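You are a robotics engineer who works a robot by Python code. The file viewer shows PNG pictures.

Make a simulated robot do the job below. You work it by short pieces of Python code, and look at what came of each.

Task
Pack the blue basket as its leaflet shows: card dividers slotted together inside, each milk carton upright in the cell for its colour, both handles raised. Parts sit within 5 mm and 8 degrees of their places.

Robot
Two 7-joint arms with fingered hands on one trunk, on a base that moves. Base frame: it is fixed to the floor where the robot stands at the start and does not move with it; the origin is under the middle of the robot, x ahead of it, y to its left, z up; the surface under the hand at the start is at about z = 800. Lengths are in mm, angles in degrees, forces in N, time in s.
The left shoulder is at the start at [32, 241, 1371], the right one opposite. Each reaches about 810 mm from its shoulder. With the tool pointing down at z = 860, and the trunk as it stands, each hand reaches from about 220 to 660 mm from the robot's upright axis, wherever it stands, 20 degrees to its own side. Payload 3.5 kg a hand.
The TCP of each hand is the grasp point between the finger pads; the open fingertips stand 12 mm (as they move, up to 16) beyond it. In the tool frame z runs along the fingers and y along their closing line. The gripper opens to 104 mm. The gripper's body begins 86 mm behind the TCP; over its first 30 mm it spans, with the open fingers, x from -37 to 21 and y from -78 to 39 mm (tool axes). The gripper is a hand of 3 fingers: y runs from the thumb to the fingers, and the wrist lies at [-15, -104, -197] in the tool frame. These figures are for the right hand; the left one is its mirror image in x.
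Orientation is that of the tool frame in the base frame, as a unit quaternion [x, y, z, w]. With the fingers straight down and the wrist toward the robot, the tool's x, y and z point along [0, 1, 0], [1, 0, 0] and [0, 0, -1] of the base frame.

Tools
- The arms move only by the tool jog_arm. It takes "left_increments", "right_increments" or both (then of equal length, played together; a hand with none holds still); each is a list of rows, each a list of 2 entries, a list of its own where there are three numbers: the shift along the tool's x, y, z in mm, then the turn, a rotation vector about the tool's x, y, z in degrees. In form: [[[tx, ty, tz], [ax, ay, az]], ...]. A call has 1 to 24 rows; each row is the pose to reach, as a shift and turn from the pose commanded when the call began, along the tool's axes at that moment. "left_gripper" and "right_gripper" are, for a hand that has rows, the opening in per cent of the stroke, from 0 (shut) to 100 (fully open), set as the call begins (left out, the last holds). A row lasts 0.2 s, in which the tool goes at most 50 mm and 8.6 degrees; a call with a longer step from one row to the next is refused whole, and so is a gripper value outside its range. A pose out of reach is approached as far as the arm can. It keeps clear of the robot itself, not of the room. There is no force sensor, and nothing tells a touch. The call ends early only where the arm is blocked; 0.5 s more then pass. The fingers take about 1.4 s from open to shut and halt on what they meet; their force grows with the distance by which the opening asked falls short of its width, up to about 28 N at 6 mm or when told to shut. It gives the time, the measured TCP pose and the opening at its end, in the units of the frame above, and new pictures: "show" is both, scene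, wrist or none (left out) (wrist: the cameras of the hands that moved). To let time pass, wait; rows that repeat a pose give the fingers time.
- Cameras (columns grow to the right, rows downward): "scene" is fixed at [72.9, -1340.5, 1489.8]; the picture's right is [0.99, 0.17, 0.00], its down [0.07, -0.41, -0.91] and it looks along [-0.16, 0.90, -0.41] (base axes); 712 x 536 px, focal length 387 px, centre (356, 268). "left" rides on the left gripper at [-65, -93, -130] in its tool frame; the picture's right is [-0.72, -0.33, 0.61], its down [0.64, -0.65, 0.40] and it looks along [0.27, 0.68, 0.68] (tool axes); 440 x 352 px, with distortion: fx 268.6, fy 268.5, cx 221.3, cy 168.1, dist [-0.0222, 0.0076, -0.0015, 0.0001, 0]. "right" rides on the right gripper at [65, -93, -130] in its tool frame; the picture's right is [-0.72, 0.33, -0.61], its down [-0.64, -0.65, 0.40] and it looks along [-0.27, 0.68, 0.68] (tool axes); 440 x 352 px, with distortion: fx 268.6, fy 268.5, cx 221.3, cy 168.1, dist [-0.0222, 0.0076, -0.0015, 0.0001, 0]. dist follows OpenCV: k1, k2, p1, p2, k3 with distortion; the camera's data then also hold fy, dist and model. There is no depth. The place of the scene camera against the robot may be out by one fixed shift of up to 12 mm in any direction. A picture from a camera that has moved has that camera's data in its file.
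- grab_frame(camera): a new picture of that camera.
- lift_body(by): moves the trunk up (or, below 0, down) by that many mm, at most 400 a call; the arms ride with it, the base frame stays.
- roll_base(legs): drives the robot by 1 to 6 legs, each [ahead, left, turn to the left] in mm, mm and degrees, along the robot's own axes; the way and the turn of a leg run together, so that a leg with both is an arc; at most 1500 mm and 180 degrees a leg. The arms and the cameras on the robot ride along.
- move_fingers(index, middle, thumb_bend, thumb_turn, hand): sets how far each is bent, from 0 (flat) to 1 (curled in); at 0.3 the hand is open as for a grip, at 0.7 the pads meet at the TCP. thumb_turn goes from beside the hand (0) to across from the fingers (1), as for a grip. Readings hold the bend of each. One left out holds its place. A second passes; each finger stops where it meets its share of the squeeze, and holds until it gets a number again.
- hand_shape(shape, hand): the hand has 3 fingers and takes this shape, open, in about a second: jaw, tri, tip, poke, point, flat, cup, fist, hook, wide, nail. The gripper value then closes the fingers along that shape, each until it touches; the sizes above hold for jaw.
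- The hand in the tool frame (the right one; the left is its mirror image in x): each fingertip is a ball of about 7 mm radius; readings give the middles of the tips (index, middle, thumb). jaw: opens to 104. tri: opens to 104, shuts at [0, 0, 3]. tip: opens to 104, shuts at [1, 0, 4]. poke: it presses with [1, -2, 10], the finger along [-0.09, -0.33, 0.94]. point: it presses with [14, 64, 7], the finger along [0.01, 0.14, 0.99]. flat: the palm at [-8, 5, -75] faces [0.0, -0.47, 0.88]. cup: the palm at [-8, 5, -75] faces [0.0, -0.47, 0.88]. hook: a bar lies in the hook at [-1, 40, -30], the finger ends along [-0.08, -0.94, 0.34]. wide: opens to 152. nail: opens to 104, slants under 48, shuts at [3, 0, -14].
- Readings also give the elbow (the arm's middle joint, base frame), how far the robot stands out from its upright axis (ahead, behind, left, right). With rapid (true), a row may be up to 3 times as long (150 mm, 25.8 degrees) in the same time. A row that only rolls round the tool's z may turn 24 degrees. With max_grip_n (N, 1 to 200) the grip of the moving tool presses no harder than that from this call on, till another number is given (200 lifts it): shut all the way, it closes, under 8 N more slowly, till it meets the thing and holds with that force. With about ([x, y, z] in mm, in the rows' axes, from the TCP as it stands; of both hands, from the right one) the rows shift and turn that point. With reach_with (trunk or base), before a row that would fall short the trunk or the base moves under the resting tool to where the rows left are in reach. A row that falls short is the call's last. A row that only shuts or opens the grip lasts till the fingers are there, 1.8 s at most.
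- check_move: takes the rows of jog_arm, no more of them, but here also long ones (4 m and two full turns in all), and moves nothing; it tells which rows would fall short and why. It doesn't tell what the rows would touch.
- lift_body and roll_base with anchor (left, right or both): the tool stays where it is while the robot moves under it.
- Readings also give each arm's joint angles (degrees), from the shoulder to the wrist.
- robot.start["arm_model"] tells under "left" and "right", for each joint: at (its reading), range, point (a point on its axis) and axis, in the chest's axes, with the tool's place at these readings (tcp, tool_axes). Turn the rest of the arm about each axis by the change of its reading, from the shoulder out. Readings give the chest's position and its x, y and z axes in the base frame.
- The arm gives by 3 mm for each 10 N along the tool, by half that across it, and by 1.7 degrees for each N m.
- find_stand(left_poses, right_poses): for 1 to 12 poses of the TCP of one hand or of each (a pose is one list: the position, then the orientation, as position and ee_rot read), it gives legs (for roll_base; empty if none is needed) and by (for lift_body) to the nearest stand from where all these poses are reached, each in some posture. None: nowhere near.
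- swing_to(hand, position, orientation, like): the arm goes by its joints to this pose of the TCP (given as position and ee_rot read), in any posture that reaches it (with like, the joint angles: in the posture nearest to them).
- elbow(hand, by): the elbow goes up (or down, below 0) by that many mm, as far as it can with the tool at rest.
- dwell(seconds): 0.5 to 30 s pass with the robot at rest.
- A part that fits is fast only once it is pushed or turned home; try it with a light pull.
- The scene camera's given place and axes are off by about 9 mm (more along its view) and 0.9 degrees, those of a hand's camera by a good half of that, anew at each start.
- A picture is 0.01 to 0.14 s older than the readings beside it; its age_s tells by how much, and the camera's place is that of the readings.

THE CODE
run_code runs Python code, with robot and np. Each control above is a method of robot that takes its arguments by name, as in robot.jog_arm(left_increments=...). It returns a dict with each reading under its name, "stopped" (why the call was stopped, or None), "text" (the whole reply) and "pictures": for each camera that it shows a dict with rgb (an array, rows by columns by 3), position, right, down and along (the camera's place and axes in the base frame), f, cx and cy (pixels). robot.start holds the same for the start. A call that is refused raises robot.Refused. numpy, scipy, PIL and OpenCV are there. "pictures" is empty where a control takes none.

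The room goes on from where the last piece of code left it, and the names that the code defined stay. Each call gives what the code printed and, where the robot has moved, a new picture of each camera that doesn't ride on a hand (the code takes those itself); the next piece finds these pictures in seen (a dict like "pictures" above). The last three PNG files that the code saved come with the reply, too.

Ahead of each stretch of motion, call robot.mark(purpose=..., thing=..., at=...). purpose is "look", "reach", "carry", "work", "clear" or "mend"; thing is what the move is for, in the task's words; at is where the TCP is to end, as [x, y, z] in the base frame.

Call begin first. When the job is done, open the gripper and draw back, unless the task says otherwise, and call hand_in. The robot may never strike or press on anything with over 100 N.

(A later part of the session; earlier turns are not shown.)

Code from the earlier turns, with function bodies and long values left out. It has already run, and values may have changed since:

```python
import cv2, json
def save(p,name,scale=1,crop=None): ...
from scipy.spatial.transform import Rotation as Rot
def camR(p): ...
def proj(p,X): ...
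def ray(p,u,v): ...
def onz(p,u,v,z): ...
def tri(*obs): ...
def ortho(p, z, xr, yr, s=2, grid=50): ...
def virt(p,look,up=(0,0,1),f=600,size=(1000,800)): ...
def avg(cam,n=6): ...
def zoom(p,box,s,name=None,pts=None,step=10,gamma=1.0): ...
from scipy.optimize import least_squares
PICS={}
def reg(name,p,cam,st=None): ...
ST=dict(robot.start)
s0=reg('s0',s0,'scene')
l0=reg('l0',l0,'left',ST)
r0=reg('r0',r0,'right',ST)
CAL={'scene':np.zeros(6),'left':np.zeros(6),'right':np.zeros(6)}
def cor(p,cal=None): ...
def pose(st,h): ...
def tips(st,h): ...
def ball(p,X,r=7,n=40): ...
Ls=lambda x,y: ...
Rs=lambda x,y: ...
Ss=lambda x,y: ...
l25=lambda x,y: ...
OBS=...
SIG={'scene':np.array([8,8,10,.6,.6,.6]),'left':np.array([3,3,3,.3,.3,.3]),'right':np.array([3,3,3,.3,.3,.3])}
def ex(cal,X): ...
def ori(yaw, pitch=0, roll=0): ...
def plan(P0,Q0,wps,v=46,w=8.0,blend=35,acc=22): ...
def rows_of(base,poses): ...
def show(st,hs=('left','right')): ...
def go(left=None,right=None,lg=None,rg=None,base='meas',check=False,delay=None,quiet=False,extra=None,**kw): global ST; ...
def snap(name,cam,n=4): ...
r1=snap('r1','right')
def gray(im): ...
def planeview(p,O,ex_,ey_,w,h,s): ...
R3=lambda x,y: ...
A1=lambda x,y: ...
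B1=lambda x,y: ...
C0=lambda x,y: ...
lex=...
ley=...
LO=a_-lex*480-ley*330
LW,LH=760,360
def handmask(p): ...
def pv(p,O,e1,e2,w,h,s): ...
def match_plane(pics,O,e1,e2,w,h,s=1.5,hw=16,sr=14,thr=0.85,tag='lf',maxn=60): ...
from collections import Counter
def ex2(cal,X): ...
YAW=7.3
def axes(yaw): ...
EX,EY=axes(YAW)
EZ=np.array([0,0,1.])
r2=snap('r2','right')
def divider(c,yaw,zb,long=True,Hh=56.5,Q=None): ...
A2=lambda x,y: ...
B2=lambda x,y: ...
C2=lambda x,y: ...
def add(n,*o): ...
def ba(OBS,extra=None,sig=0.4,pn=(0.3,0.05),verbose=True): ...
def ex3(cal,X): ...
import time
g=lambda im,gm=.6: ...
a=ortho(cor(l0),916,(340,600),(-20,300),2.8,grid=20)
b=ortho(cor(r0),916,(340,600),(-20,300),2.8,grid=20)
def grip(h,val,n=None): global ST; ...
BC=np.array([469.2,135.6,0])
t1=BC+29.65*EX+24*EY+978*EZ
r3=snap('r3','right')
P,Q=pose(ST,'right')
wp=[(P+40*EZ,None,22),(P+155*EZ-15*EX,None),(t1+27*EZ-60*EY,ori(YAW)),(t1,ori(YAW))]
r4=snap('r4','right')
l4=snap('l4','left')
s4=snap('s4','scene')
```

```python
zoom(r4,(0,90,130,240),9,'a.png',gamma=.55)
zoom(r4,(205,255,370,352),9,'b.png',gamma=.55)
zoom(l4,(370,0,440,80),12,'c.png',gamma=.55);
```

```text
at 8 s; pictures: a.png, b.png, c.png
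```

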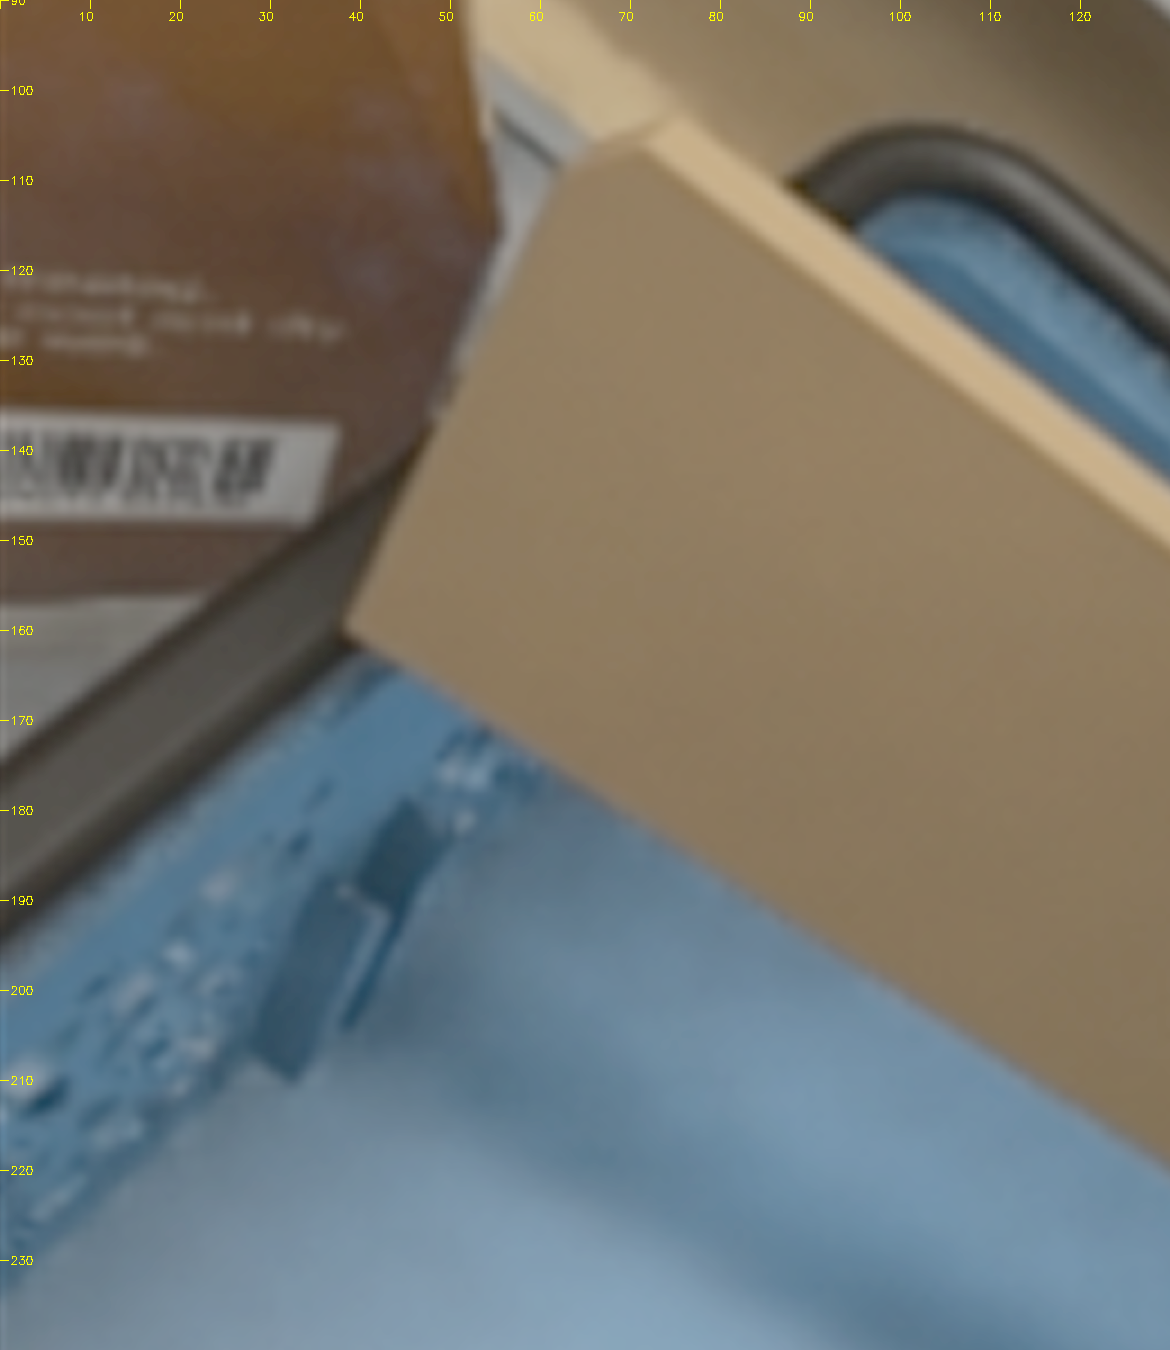

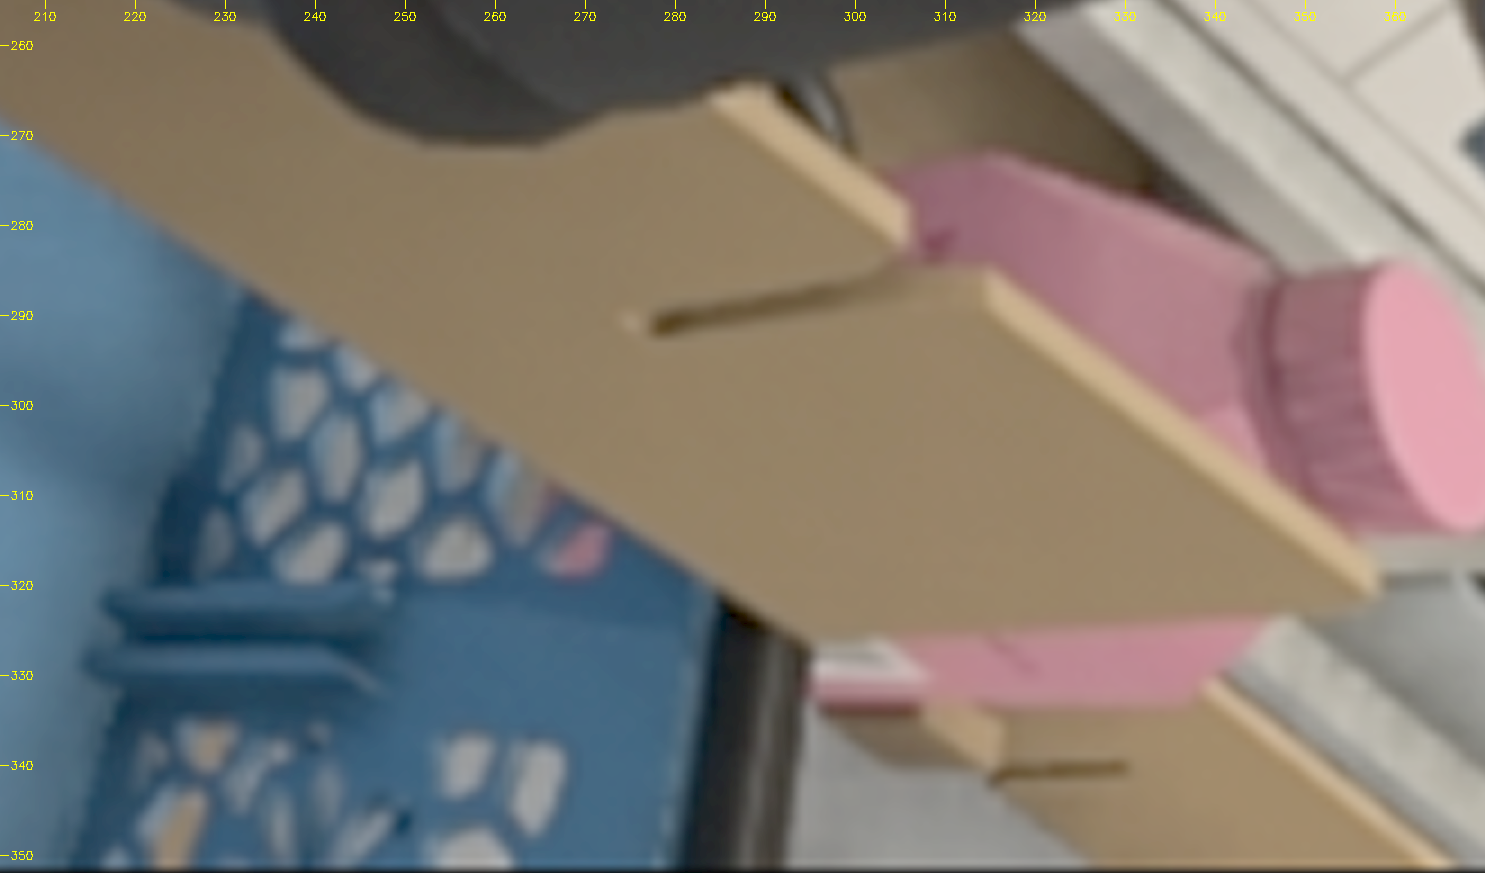

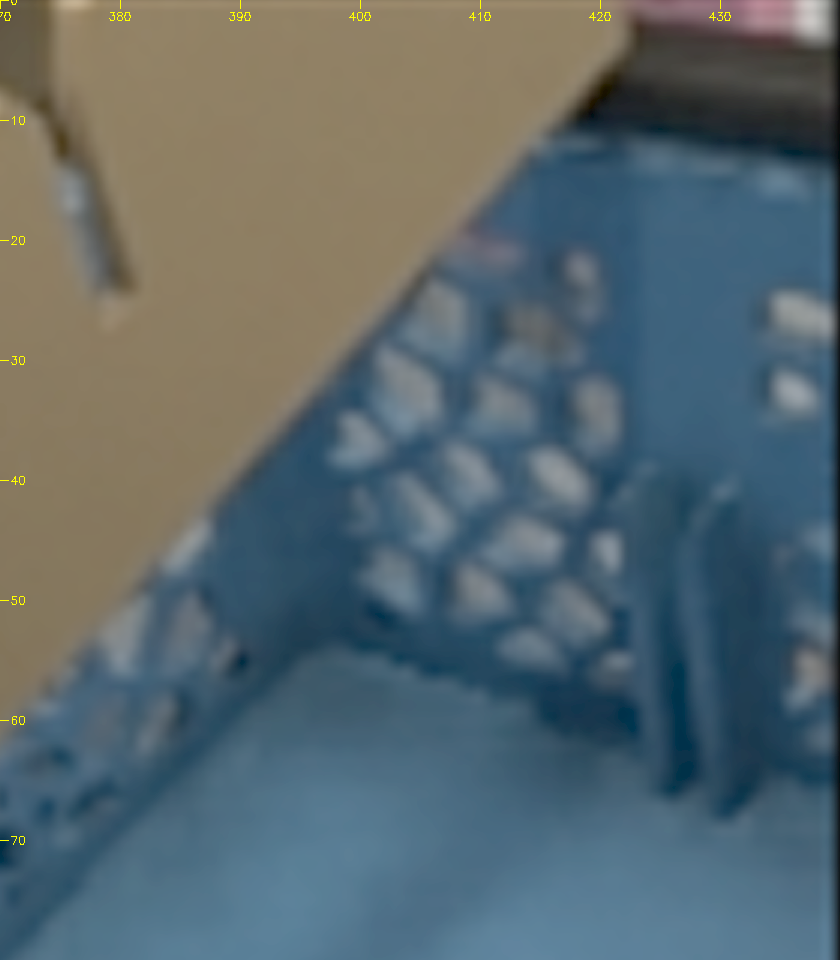

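```python
DP={}
def cor(p,cal=None):
    c=(cal[p['cam']] if cal else CAL[p['cam']]+DP.get(p.get('name'),0)); R0_=camR(p); U,_,Vt=np.linalg.svd(R0_); R0_=U@Vt
    q=dict(p); q['position']=np.array(p['position'])+R0_.T@c[:3]
    Rn=Rot.from_rotvec(np.radians(c[3:])).as_matrix()@R0_
    q['right'],q['down'],q['along']=Rn; return q
CI={'scene':0,'left':6,'right':12}
def ba(OBS,samez=(),planes=(),sig=0.4,pn=(0.5,0.08),it=12,verbose=True,same_as={}):
    names=list(OBS); ix={n:i for i,n in enumerate(names)}; X=np.array([tri(*[(cor(p),u,v) for p,u,v in OBS[n]])[0] for n in names])
    by={}
    for i,n in enumerate(names):
        for p,u,v in OBS[n]: by.setdefault(p['name'],[]).append((i,u,v,sig*(1.5 if p['cam']=='scene' else 1)))
    by={k:np.array(v) for k,v in by.items()}; pk=sorted({same_as.get(k,k) for k in by if PICS[k]['cam']!='scene'}); n0=18+6*len(pk); ps=np.repeat(pn,3)
    x=np.r_[CAL['scene'],CAL['left'],CAL['right'],np.zeros(n0-18),X.ravel()]; N=len(x)
    pri=np.r_[SIG['scene'],SIG['left'],SIG['right'],np.tile(ps,len(pk))]
    for _ in range(it):
        H=np.zeros((N,N)); gv=np.zeros(N); X=x[n0:].reshape(-1,3); cost=0; res={}
        H[np.arange(n0),np.arange(n0)]+=1/pri**2; gv[:n0]+=x[:n0]/pri**2
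        for k,v in by.items():
            p=PICS[k]; ci=CI[p['cam']]; c=x[ci:ci+6].copy(); cols=list(range(ci,ci+6)); kk=same_as.get(k,k)
            if kk in pk: di=18+6*pk.index(kk); c+=x[di:di+6]; cols+=list(range(di,di+6))
            I=v[:,0].astype(int); q=cor(p,{p['cam']:c}); u=proj(q,X[I]); r=(u-v[:,1:3])/v[:,3:]; res[k]=u-v[:,1:3]
            Jc=np.stack([(proj(cor(p,{p['cam']:c+1e-3*e}),X[I])-u)/1e-3 for e in np.eye(6)],2)/v[:,3:,None]
            Jx=np.stack([(proj(q,X[I]+1e-3*e)-u)/1e-3 for e in np.eye(3)],2)/v[:,3:,None]
            if len(cols)>6: Jc=np.concatenate([Jc,Jc],2)
            w=1/(1+(r**2).sum(1)/6); cost+=(w*(r**2).sum(1)).sum()
            for j,i in enumerate(I):
                J=np.hstack([Jc[j],Jx[j]]); cc=cols+[n0+3*i,n0+3*i+1,n0+3*i+2]
                H[np.ix_(cc,cc)]+=w[j]*J.T@J; gv[cc]+=w[j]*J.T@r[j]
        def lin(ks,n,B,sg):
            I=np.array([ix[k] for k in ks]); Pm=np.eye(len(I))-B@np.linalg.pinv(B); cc=(n0+3*I[:,None]+np.arange(3)).ravel()
            J=np.kron(Pm,n[None,:])/sg; H[np.ix_(cc,cc)]+=J.T@J; gv[cc]+=J.T@(J@x[cc])
        for ks,sg in samez:
            ks=[k for k in ks if k in ix]; lin(ks,EZ,np.ones((len(ks),1)),sg)
        for ks,sg in planes:
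            Pp=X[[ix[k] for k in ks]]; c=Pp.mean(0); Vt=np.linalg.svd(Pp-c,full_matrices=False)[2]
            lin(ks,Vt[2],np.c_[np.ones(len(ks)),(Pp-c)@Vt[:2].T],sg)
        x-=np.linalg.solve(H+1e-9*np.eye(N),gv)
    cal={k:x[i:i+6] for k,i in CI.items()}; dp=dict(zip(pk,x[18:n0].reshape(-1,6)))
    for k,kk in same_as.items():
        if kk in dp: dp[k]=dp[kk]
    if verbose:
        sd=np.sqrt(np.diag(np.linalg.inv(H+1e-9*np.eye(N))))[:18].reshape(3,6)
        for k,d in zip(cal,sd): print(k,np.round(cal[k],2).tolist(),'+-',np.round(d,2).tolist())
        print('cost',round(cost),'n',sum(2*len(v) for v in by.values())-3*len(X))
        for k in by: print(' ',k,len(by[k]),'rms',np.sqrt(np.median((res[k]**2).sum(1))).round(2),np.round(dp.get(k,np.zeros(0)),2).tolist())
    return cal,dp,dict(zip(names,x[n0:].reshape(-1,3)))
A4=lambda x,y:(r4,x/9,90+y/9); B4=lambda x,y:(r4,205+x/9,255+y/9); C4=lambda x,y:(l4,370+x/12,y/12); L4=lambda x,y:(l4,220+x/4.5,y/4.5); R4=lambda x,y:(r4,x/3,y/3); S4=lambda x,y:(s4,460+x/7,180+y/7)
OBS['d_bl']=(A4(340,630),L4(305,688)); OBS['d_br']=(B4(812,642),C4(636,42),S4(533,594)); OBS['d_s3']=(B4(636,323),C4(112,308)); OBS['d_s1']=(R4(445,605),L4(405,462))
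OBS['d_tl']=(A4(662,128),L4(203,572)); OBS['d_s1a']=(R4(500,530),L4(343,411)); OBS['d_s1b']=(R4(543,560),L4(371,378)); OBS['d_s3a']=(B4(907,226),L4(668,37))
OBS['ribRb']=(B4(100,603),C4(668,795)); OBS['ribRf']=(B4(85,664),C4(724,815)); OBS['ribRft']=(B4(380,688),C4(730,485)); OBS['ribRbt']=(B4(382,597),C4(652,467))
OBS['h1']=(B4(310,553),C4(560,475)); OBS['h2']=(B4(393,498),C4(503,402)); OBS['h3']=(B4(274,503),C4(522,542)); OBS['h4']=(B4(465,765),C4(792,390))
add('hingeBL',R4(547,530))
# left leaflet plane may differ slightly: match both
LF=match_plane([r4,r1,r0,l0,r2,s0],LO,lex,ley,LW,LH,thr=0.85,maxn=70)
print(len(LF),Counter(tuple(sorted(p['name'] for p,_,_ in o)) for o in LF.values()))
side={k:int(k.split('_')[1])/1.5 for k in LF}
def planes_(): return [([k for k in LF if side[k]>262],0.3),([k for k in LF if side[k]<225],0.3)]
SZ=[(['pink','yel','pinkL1','pinkL2','brownL','yelL1','yelL2','brownL2'],0.7),(['long1top','l1s1a','l1s1b','l1end','l1s3a','l1s3b','short2top','short1top','long2top'],.4),(['long1bot','l1endb','blk1c','blk2c'],.4),(['blk1a','blk1b','blk2a','blk2b'],.4)]
SA={'l4':'l0'}
t=time.time(); cal,dp,X=ba({**OBS,**LF},SZ,planes_(),same_as=SA); CAL.update(cal); DP.update(dp); print(time.time()-t)
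for k in OBS: print(k,X[k],[ (proj(cor(p),X[k])[0]-[u,v]).round(1).tolist() for p,u,v in OBS[k]])
```

```text
108 Counter({('r0', 's0'): 38, ('r1', 's0'): 20, ('l0', 's0'): 11, ('r0', 'r1', 's0'): 8, ('r0', 'r4', 's0'): 7, ('l0', 'r0', 's0'): 6, ('r4', 's0'): 5, ('r2', 's0'): 5, ('l0', 'r4', 's0'): 3, ('l0', 'r0', 'r4', 's0'): 2, ('l0', 'r4'): 2, ('l0', 'r0'): 1})
scene [0.95, -8.39, -0.35, 0.26, -0.82, -0.12] +- [4.66, 4.35, 4.32, 0.1, 0.17, 0.22]
left [-0.91, 2.19, -4.58, 0.21, -0.19, -0.32] +- [2.11, 2.15, 2.13, 0.19, 0.17, 0.14]
right [1.18, 0.77, 6.33, 0.27, -0.47, 0.05] +- [2.13, 2.06, 2.1, 0.13, 0.13, 0.12]
cost 122 n 254
  l0 37 rms 0.06 [-0.03, 0.06, -0.13, 0.01, -0.01, -0.02]
  r0 83 rms 0.05 [0.12, 0.13, -0.34, 0.04, 0.03, 0.04]
  s0 122 rms 0.12 []
  r4 36 rms 0.09 [0.24, 0.45, 0.21, 0.03, -0.04, -0.0]
  r1 48 rms 0.04 [0.52, -0.44, 0.07, -0.02, -0.06, -0.04]
  r2 24 rms 0.14 [-0.85, -0.12, 0.24, -0.03, 0.04, 0.0]
  l4 16 rms 0.35 [-0.03, 0.06, -0.13, 0.01, -0.01, -0.02]
  s4 1 rms 0.76 []
0.5746421813964844
p7 [631.3 112.9 923.7] [[-0.1, -0.0], [-0.0, 0.1]]
floorBR [572.4  29.7 814.1] [[-0.1, -0.0], [0.0, 0.1]]
hingeBR [562.6 112.5 917. ] [[-0.1, 0.0], [0.1, 0.1], [-0.2, -0.1]]
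hingeBL [551.4 185.8 916.2] [[0.0, 0.7], [-1.0, 0.2], [0.4, -0.1]]
pink [588.7 -51.9 946.3] [[0.3, 0.3], [0.1, 0.2], [-0.1, -0.2]]
yel [ 529.2 -322.5  946.9] [[-0.1, 0.0], [0.2, 0.2]]
hcornerFR [392.7   3.2 912.5] [[0.0, -0.0], [-0.6, -0.1]]
hcornerFL [365.4 249.  913.5] [[0.0, 0.0], [0.6, -0.2]]
hcornerBL [536.4 271.7 921.1] [[0.1, 0.1], [1.2, -1.0]]
pinkL1 [372.2 346.9 946.8] [[0.0, 0.0], [0.2, 0.2]]
pinkL2 [350.3 422.1 946.8] [[-0.0, 0.0], [-0.1, 0.4]]
brownL [508.6 324.4 946.7] [[0.0, 0.0], [0.1, 0.1]]
yelL1 [426.9 548.3 946.7] [[0.0, 0.0], [0.1, 0.1]]
yelL2 [496.1 601.  946.7] [[-0.0, 0.0], [0.0, 0.1]]
brownL2 [354.  501.  946.6] [[0.0, 0.0], [0.3, -0.6]]
long1top [541.5 -66.4 868.2] [[0.3, 0.2], [0.4, 0.1], [-0.2, -0.3], [-0.2, -0.2]]
long2top [452.8 -77.9 868.4] [[0.1, 0.0], [-0.1, -0.7]]
short2top [ 500.9 -103.5  868.5] [[0.2, -0.2], [0.1, 0.0], [-0.2, -0.4], [-0.1, 0.1]]
long2bot [450.3 -73.2 820. ] [[0.0, -0.0], [-0.2, 0.0]]
l1s1a [ 548.5 -120.4  868.4] [[-0.2, 0.1], [0.0, -0.3], [0.1, 0.0]]
l1s1b [ 549.7 -130.3  868.4] [[-0.1, 0.1], [0.4, -0.2], [-0.1, -0.0]]
long1bot [539.7 -63.6 808.7] [[-0.3, 0.0], [-0.2, 0.5], [0.3, -0.2]]
blk1a [ 537.9 -115.8  829.9] [[0.3, -0.4], [0.3, -0.3], [-0.4, 0.4]]
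blk1b [ 540.  -135.3  829.8] [[0.3, 0.4], [0.4, -0.1], [-0.3, -0.2]]
blk1c [ 538.2 -116.1  808.9] [[-0.1, -0.1], [-0.6, 0.1], [0.2, 0.1]]
blk2a [ 493.5 -122.   829.7] [[-0.1, 0.1], [0.2, 0.2], [0.1, -0.1]]
blk2b [ 495.7 -141.2  829.7] [[-0.6, 0.2], [-0.1, 0.1], [0.4, -0.1]]
blk2c [ 493.5 -121.9  808.8] [[0.0, -0.1], [-0.4, 0.4], [0.1, -0.0]]
l1end [ 571.9 -300.8  868.5] [[0.1, -0.1], [-0.1, 0.1]]
l1endb [ 571.  -303.9  808.8] [[-0.0, 0.2], [0.0, -0.2]]
l1s3a [ 563.8 -237.1  868.4] [[-0.2, -0.3], [0.2, 0.2]]
l1s3b [ 564.8 -247.   868.5] [[0.1, 0.0], [-0.1, 0.0]]
slot1 [ 547.5 -125.4  840.8] [[0.0, 0.0], [-0.0, -0.0]]
short1top [591.5 -91.9 868.7] [[1.2, -1.3], [-0.5, 0.5]]
bc [566.6 -73.3 861.9] [[0.0, 0.0], [-0.2, 0.0], [0.5, -0.2]]
bc2 [566.5 -73.6 843. ] [[-0.0, 0.2], [0.2, -0.1], [-1.3, 0.1]]
d_bl [466.3 258.7 936.1] [[0.0, 0.2], [-0.4, 0.0]]
d_br [514.3  22.2 927.2] [[-0.2, 0.1], [-0.3, -0.4], [-0.5, 0.6]]
d_s3 [502.9  84.7 959.9] [[-0.0, 0.0], [-0.0, -0.1]]
d_s1 [480.9 198.5 963.5] [[-0.1, -0.1], [0.2, -0.2]]
d_tl [472.5 256.2 992.6] [[-0.0, 0.1], [-0.3, -0.1]]
d_s1a [481.9 203.4 991.7] [[-0.1, -0.2], [0.5, -0.3]]
d_s1b [483.3 194.2 992.5] [[0.1, 0.1], [-0.3, 0.3]]
d_s3a [503.9  90.2 990.3] [[-0.1, 0.0], [-0.1, -0.1]]
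ribRb [516.2  27.7 815.7] [[0.1, 0.0], [-0.0, 0.1]]
ribRf [508.5  27.2 816.8] [[-0.2, -0.0], [0.0, -0.3]]
ribRft [509.7  21.1 865.8] [[-0.1, 0.0], [-0.0, -0.1]]
ribRbt [521.1  20.5 860.9] [[0.5, -0.0], [0.1, 0.9]]
h1 [517.7  34.4 862.7] [[0.1, -0.0], [0.7, 7.8]]
h2 [524.7  33.6 872.7] [[0.1, -0.0], [1.0, 6.6]]
h3 [523.4  35.8 854.4] [[0.1, -0.0], [0.4, 5.6]]
h4 [502.5  19.2 881.2] [[-0.1, 0.0], [-0.0, -0.1]]
at 8 s; pictures: none, as the robot has not moved
```

```python
for k in ('h1','h2','h3'): OBS.pop(k)
cal,dp,X=ba({**OBS,**LF},SZ,planes_(),same_as=SA,verbose=False); CAL.update(cal); DP.update(dp)
from scipy.ndimage import map_coordinates, gaussian_filter
def edge_pts(p,segs,sr,step=3.0,mask=None,minmag=2.5):
    # segs: list of (A,B) 3D; returns (seg idx, t, u_found, normal)
    im=(255*(p['rgb']/255.)**0.6); im=[gaussian_filter(im[...,c],0.6) for c in range(3)]; out=[]; Hh,Ww=im[0].shape
    off=np.arange(-sr-1,sr+1.01,0.25)
    for i,(A,B) in enumerate(segs):
        u=proj(p,[A,B]); Lp=np.linalg.norm(u[1]-u[0])
        if Lp<4 or Lp>2000: continue
        d=(u[1]-u[0])/Lp; n=np.array([-d[1],d[0]]); k=max(1,int(Lp/step))
        for t in (np.arange(k)+.5)/k:
            if min(t,1-t)*Lp<1.5: continue
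            c=proj(p,A+(B-A)*t)[0]
            if not(3<c[0]<Ww-4 and 3<c[1]<Hh-4): continue
            if mask is not None and not mask[int(round(c[1])),int(round(c[0]))]: continue
            pr=np.mean([[map_coordinates(ch,[c[1]+off*n[1]+e*d[1],c[0]+off*n[0]+e*d[0]],order=1,mode='nearest') for ch in im] for e in(-1,0,1)],0)
            gm=np.linalg.norm(pr[:,4:]-pr[:,:-4],axis=0); oo=off[2:-2]
            pk=[j for j in range(1,len(gm)-1) if gm[j]>=gm[j-1] and gm[j]>gm[j+1] and gm[j]>minmag and gm[j]>0.3*gm.max()]
            if not pk: continue
            j=min(pk,key=lambda j:abs(oo[j])-0.5*gm[j]/gm.max()); o=oo[j]+0.125*(gm[j-1]-gm[j+1])/(gm[j-1]-2*gm[j]+gm[j+1])
            out.append((i,t,*(c+o*n),*n))
    return np.array(out).reshape(-1,6)
def edge_fit(model,x0,views,prior=None,srs=(4,3,2,1.5,1.5),verbose=True,step=3.0):
    # model(x,view)-> list of segs ; views: list of (pic,mask)
    x=np.array(x0,float); xp=x.copy()
    for sr in srs:
        E=[edge_pts(p,model(x,p),sr,mask=m,step=step) for p,m in views]
        def f(y):
            r=[]
            for (p,m),e in zip(views,E):
                if not len(e): continue
                S_=np.array(model(y,p)); I=e[:,0].astype(int); P=S_[I,0]+(S_[I,1]-S_[I,0])*e[:,1:2]
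                r.append(((proj(p,P)-e[:,2:4])*e[:,4:6]).sum(1)/0.4)
            if prior is not None: r.append((y-xp)/np.array(prior))
            return np.concatenate(r)
        s=least_squares(f,x,loss='cauchy',f_scale=1.2,diff_step=None); x=s.x
    if verbose:
        sd=np.sqrt(np.diag(np.linalg.inv(s.jac.T@s.jac))); print('fit',np.round(x,2).tolist(),'sd',np.round(sd,2).tolist(),'n',[len(e) for e in E],'med',np.round(np.median(abs(s.fun))*.4,2))
    return x
DIM=dict(Lh=121.0,H=59.7,pitch=58.5,mouth=5.0,sw=2.0,ch=3.2,cz=7.,t=1.5,sh=31.)
def dframe(x): # centre of bottom edge; yaw, tilt along the length (left end up), lean (top toward +normal)
    return np.array(x[:3]),Rot.from_euler('ZXY',x[3:6],degrees=True)
def dsegs(x,p,long=True,D=None,full=False):
    D=dict(DIM if long else DIMS,**(D or {})); c,Q=dframe(x); M=Q.as_matrix(); Lh,H,t=D['Lh'],D['H'],D['t']
    cam=M.T@(p['position']-c); sg=-1 if cam[0]<0 else 1
    W=lambda a,b,tt:c+M@np.array([tt,a,b]); S_=[]
    if long:
        pts=[(-Lh,0),(-Lh,H-D['cz']),(-Lh+D['ch'],H)]
        for s_ in (-D['pitch'],0,D['pitch']): pts+=[(s_-D['mouth'],H),(s_-D['sw'],H-D['cz']),(s_-D['sw'],D['sh']),(s_+D['sw'],D['sh']),(s_+D['sw'],H-D['cz']),(s_+D['mouth'],H)]
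        pts+=[(Lh-D['ch'],H),(Lh,H-D['cz']),(Lh,0)]
    else:
        pts=[(-Lh+D['ch'],0),(-Lh,D['cz']),(-Lh,H),(Lh,H),(Lh,D['cz']),(Lh-D['ch'],0)]
        for s_ in (D['pitch']/2,-D['pitch']/2): pts+=[(s_+D['mouth'],0),(s_+D['sw'],D['cz']),(s_+D['sw'],D['sh']),(s_-D['sw'],D['sh']),(s_-D['sw'],D['cz']),(s_-D['mouth'],0)]
    for (a0,b0),(a1,b1) in zip(pts,pts[1:]+pts[:1]):
        nrm=np.array([-(b1-b0),a1-a0]); vis=nrm@(cam[1:]-[(a0+a1)/2,(b0+b1)/2])>0
        S_.append((W(a0,b0,sg*t),W(a1,b1,sg*t)))
        z=W(a0,b0,sg*t)
        S_.append((W(a0,b0,-sg*t),W(a1,b1,-sg*t)) if (vis and (full or (b0==H and b1==H) or abs(a0)==Lh)) else (z,z))
    return S_
def pmask(p,polys):
    m=np.ones(p['rgb'].shape[:2],np.uint8)
    for po in polys: cv2.fillPoly(m,[np.array(po,np.int32)],0)
    return m
HR=[[(440,110),(330,90),(290,95),(225,160),(202,190),(202,205),(214,215),(190,220),(188,245),(230,262),(245,274),(290,270),(365,248),(440,352)]]
mr=pmask(r4,HR)
ml=pmask(l4,[[(250,0),(325,0),(340,40),(342,80),(322,82),(300,78),(250,75)]])
x0=[491.8,140.7,931.6,11.5,2.1,4]
def mdl(x,p): return dsegs(x,p,True,dict(Lh=x[6],H=x[7],pitch=x[8],mouth=x[9],sw=x[10],t=x[11]))
xd=edge_fit(mdl,x0+[121,59.7,58.5,5,2,1.5],[(cor(r4),mr),(cor(l4),ml)],prior=[10,10,10,5,5,5,2,1,1,1,1,.5])
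q=cor(r4); a=zoom(q,(20,90,380,352),3.5,'a.png',step=20,gamma=.7,pts=[np.array(s_) for s_ in mdl(xd,q)])
q=cor(l4); a=zoom(q,(240,0,440,180),5,'b.png',step=20,gamma=.7,pts=[np.array(s_) for s_ in mdl(xd,q)])
oz=lambda o,z: onz(cor(o[0]),o[1],o[2],z)
for z in (813,816): print(z,'Lrib',oz(A4(295,1082),z),oz(A4(348,1030),z),'wall',oz(A4(245,1050),z),'Rrib',oz(B4(100,603),z),oz(B4(85,664),z),'Rwall',oz(B4(245,292),z),oz(B4(160,540),z),oz(B4(75,860),z),'Lwall',oz(A4(545,790),z),oz(A4(10,1275),z))
for z in (908,912,916): print(z,'Rrim',oz(B4(700,640),z),oz(B4(668,860),z),'Lrim',oz(A4(320,700),z),oz(A4(20,965),z),'l-cam Rrim',oz(C4(640,165),z),oz(C4(820,198),z))
```

```text
fit [491.55, 139.62, 929.75, 11.11, 1.4, 3.96, 122.51, 61.64, 58.43, 8.12, 0.96, 0.01] sd [0.16, 0.17, 0.28, 0.05, 0.07, 0.23, 0.22, 0.33, 0.15, 0.45, 0.13, 0.03] n [310, 175] med 0.16
813 Lrib [479.6 255.7 813. ] [486.7 256.7 813. ] wall [478.8 261.2 813. ] Rrib [517.3  26.1 813. ] [510.1  24.4 813. ] Rwall [565.1  24.7 813. ] [529.1  21.4 813. ] [491.1  14.3 813. ] Lwall [519.4 265.  813. ] [450.9 257.2 813. ]
816 Lrib [478.8 255.3 816. ] [485.8 256.3 816. ] wall [477.9 260.7 816. ] Rrib [516.  28. 816.] [508.9  26.4 816. ] Rwall [563.4  26.7 816. ] [527.7  23.4 816. ] [490.2  16.3 816. ] Lwall [518.1 264.4 816. ] [450.4 256.8 816. ]
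908 Rrim [517.6  17.2 908. ] [496.9  14.1 908. ] Lrim [473.2 262.8 908. ] [447.2 258.6 908. ] l-cam Rrim [517.7  20.2 908. ] [498.4  18.1 908. ]
912 Rrim [515.2  21.2 912. ] [494.9  18.1 912. ] Lrim [471.6 261.8 912. ] [446.2 257.7 912. ] l-cam Rrim [514.2  23.1 912. ] [495.1  21.  912. ]
916 Rrim [512.7  25.3 916. ] [492.9  22.2 916. ] Lrim [470.1 260.8 916. ] [445.2 256.8 916. ] l-cam Rrim [510.7  25.9 916. ] [491.9  23.8 916. ]
at 8 s; pictures: a.png, b.png
```

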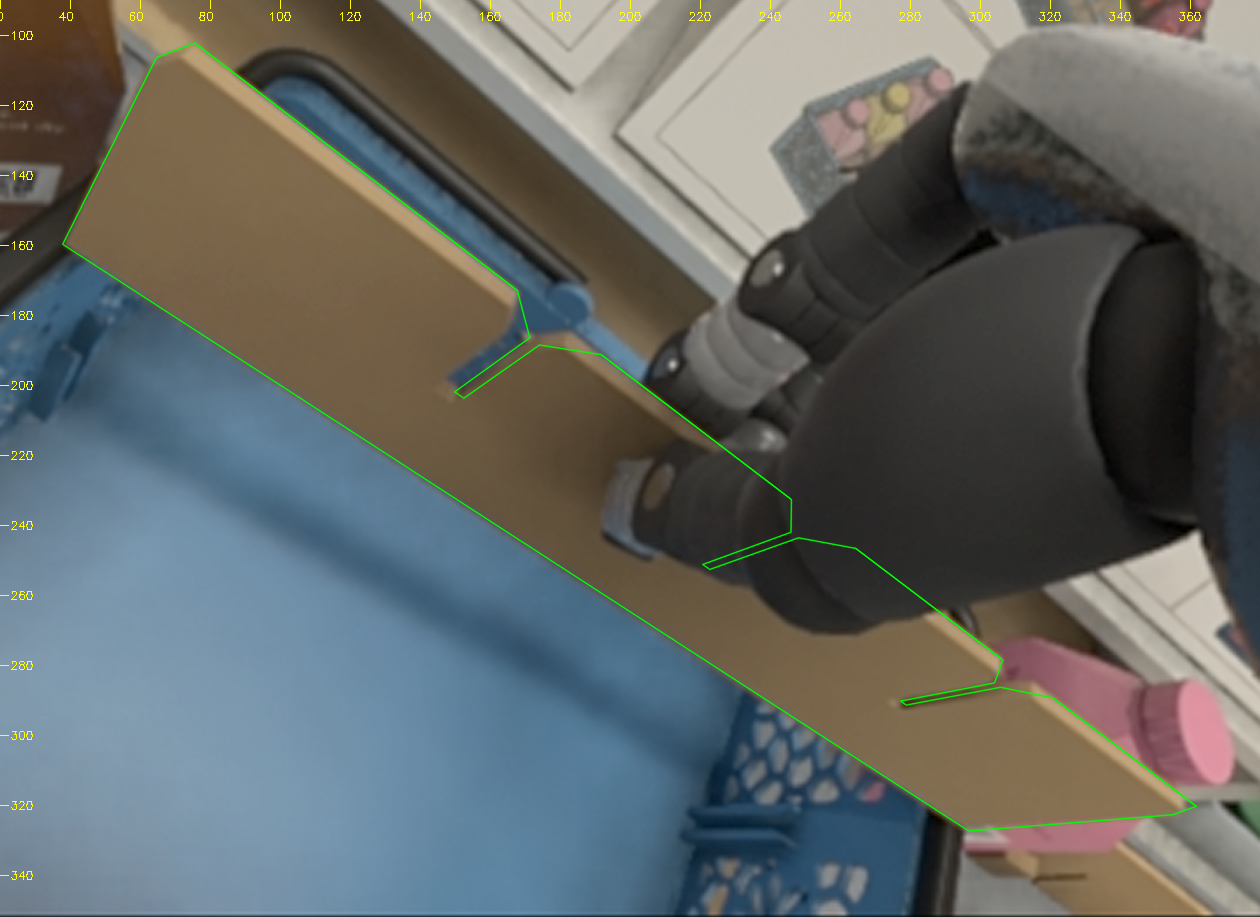

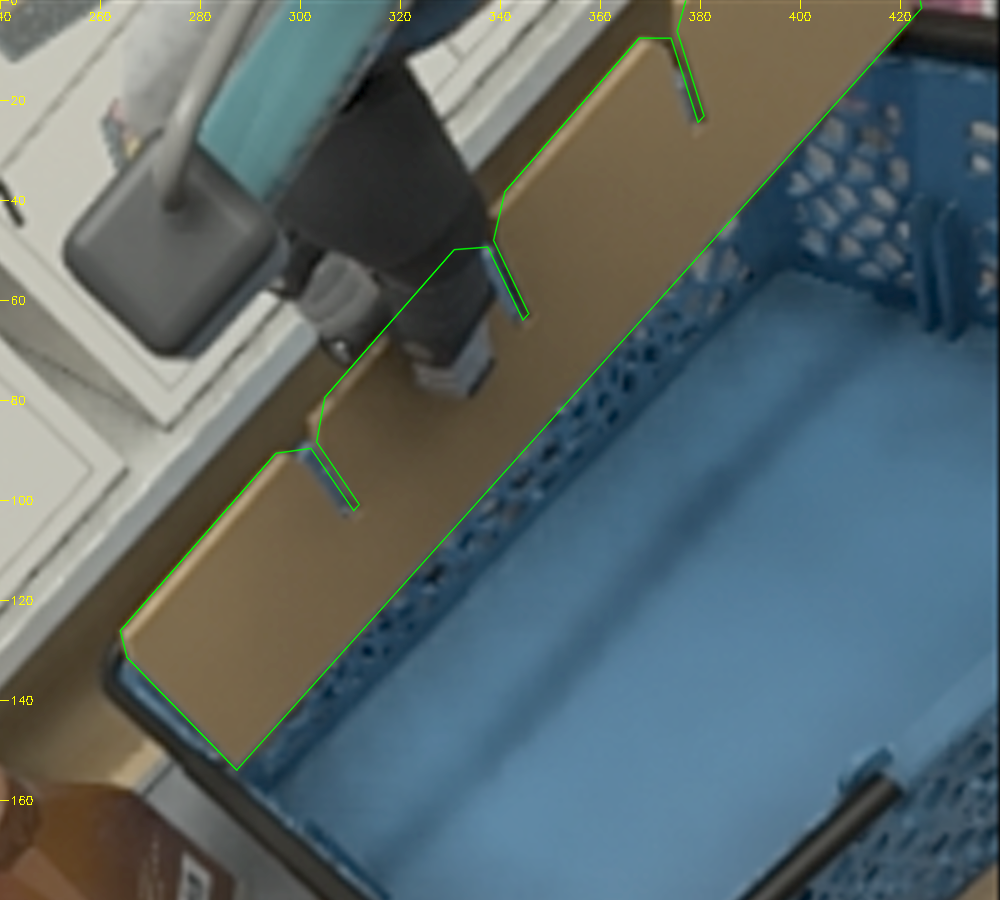

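```python
def dsegs(x,p,long=True,D=None,full=False):
    D=dict(DIM if long else DIMS,**(D or {})); c,Q=dframe(x); M=Q.as_matrix(); Lh,H,t=D['Lh'],D['H'],D['t']
    cam=M.T@(p['position']-c); sg=-1 if cam[0]<0 else 1
    W=lambda a,b,tt:c+M@np.array([tt,a,b]); S_=[]
    if long:
        pts=[(-Lh,0),(-Lh,H-D['cz']),(-Lh+D['ch'],H)]
        for s_ in (-D['pitch'],0,D['pitch']): pts+=[(s_-D['mouth'],H),(s_-D['sw'],H-D['cz']),(s_-D['sw'],D['sh']),(s_+D['sw'],D['sh']),(s_+D['sw'],H-D['cz']),(s_+D['mouth'],H)]
        pts+=[(Lh-D['ch'],H),(Lh,H-D['cz']),(Lh,0)]
    else:
        pts=[(-Lh+D['ch'],0),(-Lh,D['cz']),(-Lh,H),(Lh,H),(Lh,D['cz']),(Lh-D['ch'],0)]
        for s_ in (D['pitch']/2,-D['pitch']/2): pts+=[(s_+D['mouth'],0),(s_+D['sw'],D['cz']),(s_+D['sw'],D['sh']),(s_-D['sw'],D['sh']),(s_-D['sw'],D['cz']),(s_-D['mouth'],0)]
    for (a0,b0),(a1,b1) in zip(pts,pts[1:]+pts[:1]):
        nrm=np.array([-(b1-b0),a1-a0]); vis=nrm@(cam[1:]-[(a0+a1)/2,(b0+b1)/2])>0; k=-sg if vis else sg
        A,B=W(a0,b0,k*t),W(a1,b1,k*t)
        inslot=abs(a0-a1)<8 and min(abs(a0),abs(a1))<Lh-10
        if inslot and not full: B=A
        S_.append((A,B))
    return S_
def edge_pts(p,segs,sr,step=3.0,mask=None,minmag=2.5):
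    im=(255*(p['rgb']/255.)**0.8); im=[gaussian_filter(im[...,c],0.6) for c in range(3)]; out=[]; Hh,Ww=im[0].shape
    off=np.arange(-sr-1,sr+1.01,0.25)
    for i,(A,B) in enumerate(segs):
        u=proj(p,[A,B]); Lp=np.linalg.norm(u[1]-u[0])
        if Lp<4 or Lp>2000: continue
        d=(u[1]-u[0])/Lp; n=np.array([-d[1],d[0]]); k=max(1,int(Lp/step))
        for t in (np.arange(k)+.5)/k:
            if min(t,1-t)*Lp<1.5: continue
            c=proj(p,A+(B-A)*t)[0]
            if not(3<c[0]<Ww-4 and 3<c[1]<Hh-4): continue
            if mask is not None and not mask[int(round(c[1])),int(round(c[0]))]: continue
            pr=np.mean([[map_coordinates(ch,[c[1]+off*n[1]+e*d[1],c[0]+off*n[0]+e*d[0]],order=1,mode='nearest') for ch in im] for e in(-1,0,1)],0)
            gm=np.linalg.norm(pr[:,4:]-pr[:,:-4],axis=0); oo=off[2:-2]
            pk=[j for j in range(1,len(gm)-1) if gm[j]>=gm[j-1] and gm[j]>gm[j+1] and gm[j]>minmag and gm[j]>0.4*gm.max()]
            if not pk: continue
            j=min(pk,key=lambda j:abs(oo[j])-2*gm[j]/gm.max()); o=oo[j]+0.125*(gm[j-1]-gm[j+1])/(gm[j-1]-2*gm[j]+gm[j+1])
            out.append((i,t,*(c+o*n),*n))
    return np.array(out).reshape(-1,6)
def mdl(x,p): return dsegs(x,p,True,dict(Lh=x[6],H=x[7]))
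# size from the two views of it standing
xs=edge_fit(mdl,[556.8,-183.6,808.8,7.4,0,0,121,59.7],[(cor(r1),pmask(r1,[[(180,230),(260,200),(260,296),(180,275)]])),(cor(r2),pmask(r2,[[(440,110),(300,95),(190,185),(215,205),(175,250),(235,300),(300,295),(440,250)]]))],prior=[10,10,10,5,5,5,3,2])
xd=edge_fit(mdl,x0+[121,59.7],[(cor(r4),mr),(cor(l4),ml)],prior=[10,10,10,5,5,5,2,1])
xd1=edge_fit(mdl,list(xd[:6])+list(xs[6:]),[(cor(r4),mr)],prior=[10,10,10,5,5,5,.01,.01])
q=cor(r4); a=zoom(q,(20,90,380,352),3.5,'a.png',step=20,gamma=.7,pts=[np.array(s_) for s_ in dsegs(xd,q,True,dict(Lh=xd[6],H=xd[7]),True)])
q=cor(l4); a=zoom(q,(240,0,440,180),5,'b.png',step=20,gamma=.7,pts=[np.array(s_) for s_ in dsegs(xd,q,True,dict(Lh=xd[6],H=xd[7]),True)])
```

```text
fit [556.82, -183.62, 808.34, 7.41, -0.06, -0.33, 121.1, 60.49] sd [0.13, 0.16, 0.29, 0.05, 0.08, 0.12, 0.19, 0.28] n [144, 150] med 0.05
fit [492.15, 141.98, 930.56, 10.89, 1.08, 2.4, 120.1, 59.8] sd [0.17, 0.26, 0.28, 0.07, 0.1, 0.23, 0.32, 0.31] n [207, 106] med 0.09
fit [493.03, 141.49, 928.85, 10.8, 0.93, 2.39, 121.1, 60.49] sd [0.09, 0.1, 0.25, 0.07, 0.12, 0.1, 0.01, 0.01] n [208] med 0.08
at 8 s; pictures: a.png, b.png
```

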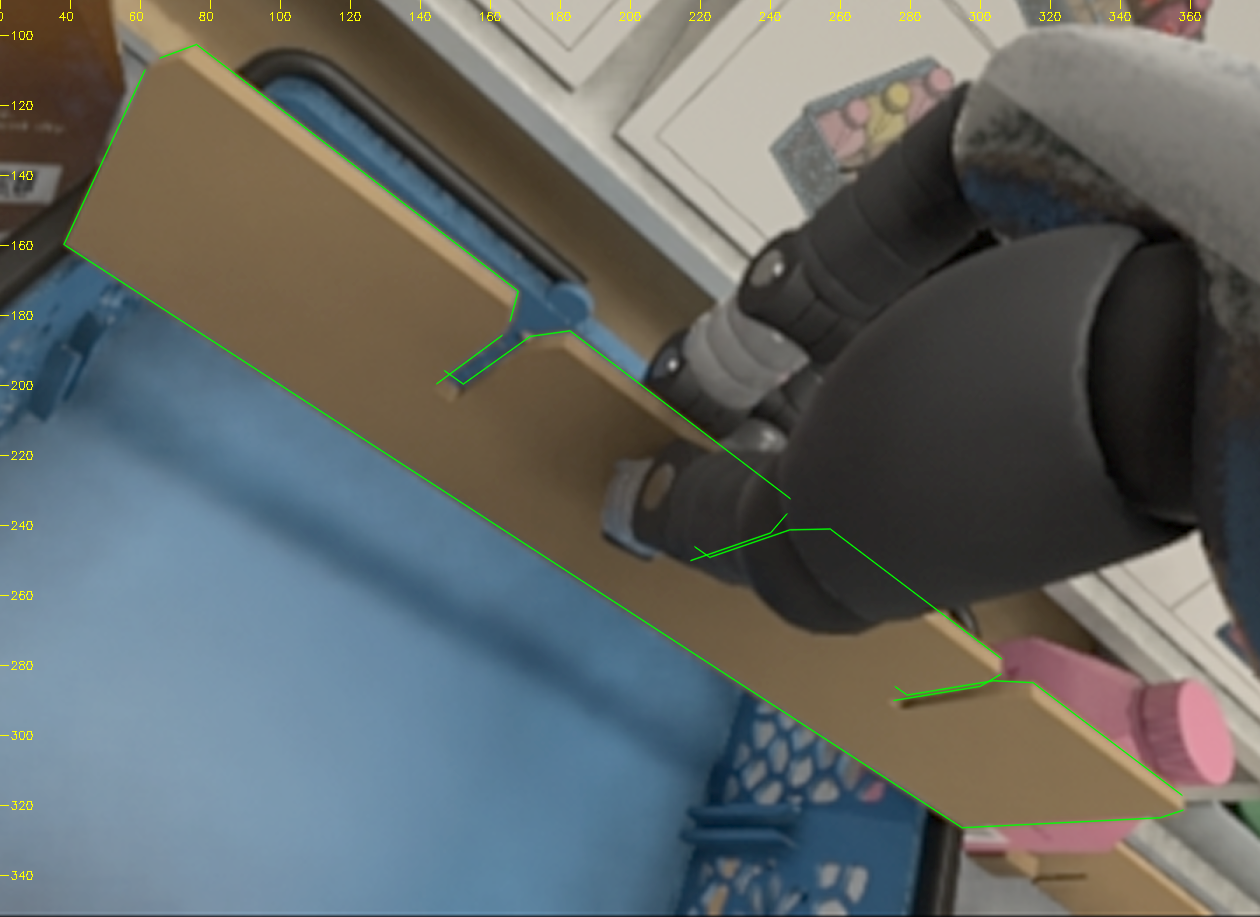

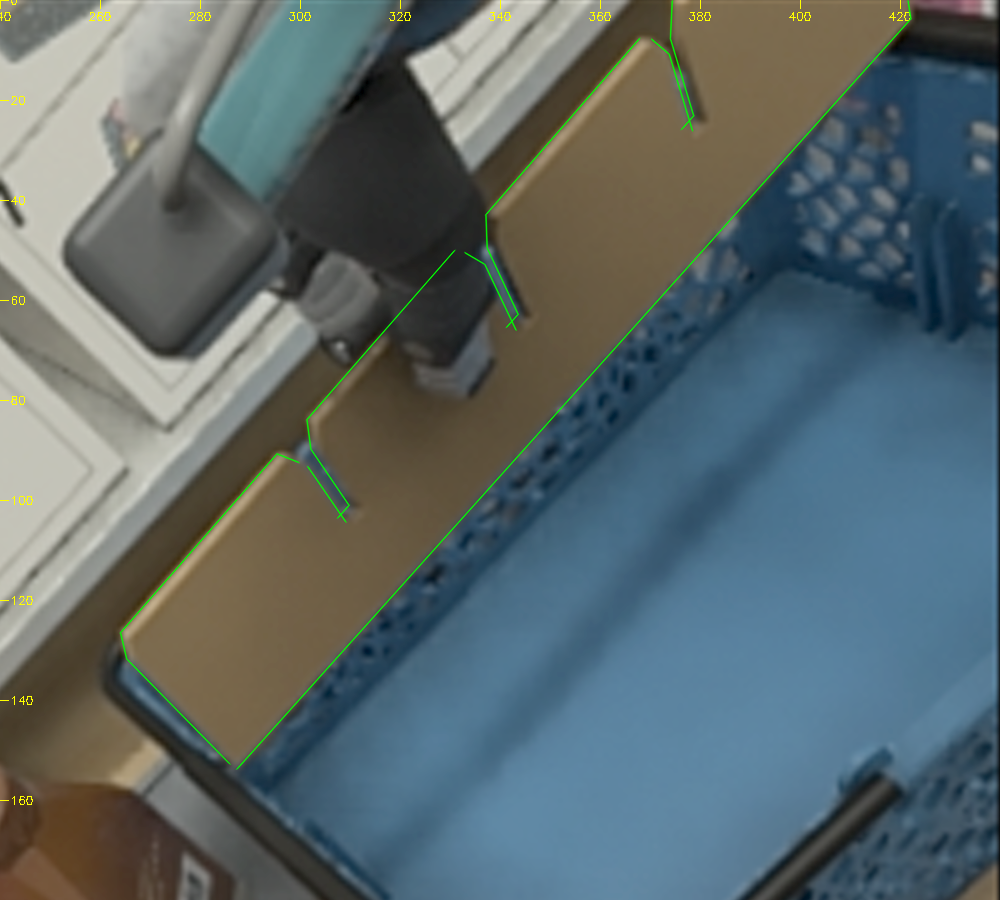

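```python
DIM.update(Lh=120.6,H=60.1,sh=30)
def tool_true(p):  # TCP pose that goes with a picture (reading)
    return pose(p['st'],p['cam'])
def inhand(x,st,h='right'):
    P,Q=pose(st,h); c,Qd=dframe(x); return Q.inv().apply(c-P),Q.inv()*Qd
def handfor(G,c,yaw,tilt=0,lean=0):
    Qd=Rot.from_euler('ZXY',[yaw,tilt,lean],degrees=True); Q=Qd*G[1].inv(); return np.array(c)-Q.apply(G[0]),Q
def objat(G,st,h='right'):
    P,Q=pose(st,h); return np.r_[P+Q.apply(G[0]),(Q*G[1]).as_euler('ZXY',degrees=True)]
G=inhand([492.5,141.7,929.8,10.85,1.0,2.4],ST); print(G[0])
BY=7.25; EX,EY=axes(BY)
def bw(ac,al,z): return ac*EX+al*EY+z*EZ
def wb(P): P=np.array(P); return np.stack([P@EX,P@EY,P[...,2]],-1)
tg=np.array([498.7,141.2,0]); print(wb(tg))
h1=handfor(G,tg+923*EZ,BY); h2=handfor(G,tg+814*EZ,BY)
go(right=[h1,h2],check=True)
robot.mark(purpose='carry',thing='long card divider',at=h2[0].tolist())
go(right=[h1],v=15)
r5=snap('r5','right'); l5=snap('l5','left')
x5=objat(G,ST); print(x5)
md=lambda x,p: dsegs(x,p,True)
x5=edge_fit(md,x5,[(cor(r5),mr)],prior=[3,3,3,2,2,2]); print(wb(x5[:3]))
zoom(r5,(0,90,130,240),8,'a.png',gamma=.55)
zoom(r5,(205,255,370,352),8,'b.png',gamma=.55)
zoom(l5,(250,0,440,200),6,'c.png',gamma=.55);
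```

```text
[-20.9  -4.1  48.9]
[512.5  77.1   0. ]
5 rows: right hand would fall short: row 2, 3, 4, 5 (row 2: joint 2 at its end (1 is at the shoulder); short by 16.0 mm and 1.0 degrees; the last pose is in reach with the trunk moved by -150.0 mm; with reach_with the robot looks for a place from which the rows are in reach)
right fingertips at the last pose, as now bent (base frame): [[503.0, 170.0, 857.0], [506.0, 152.0, 859.0], [492.0, 162.0, 858.0]]
1 rows, clock 9.1
right [497.4 163.4 970.2] ypr [ 4.  -2.8 -0.6] gap 0.0 j [  64.  -23.  -96.   42. -152.   63. -100.] elb [ 264.  -95. 1244.] dcmd [-2.   1.3 -0.1]
[497.2 141.8 921.5   7.5   0.3  -0.1]
fit [497.1, 140.13, 919.53, 7.87, 0.57, 2.26] sd [0.19, 0.13, 0.41, 0.16, 0.21, 0.17] n [167] med 0.15
[510.8  76.3 919.5]
at 9 s; pictures: scene, a.png, b.png, c.png
```

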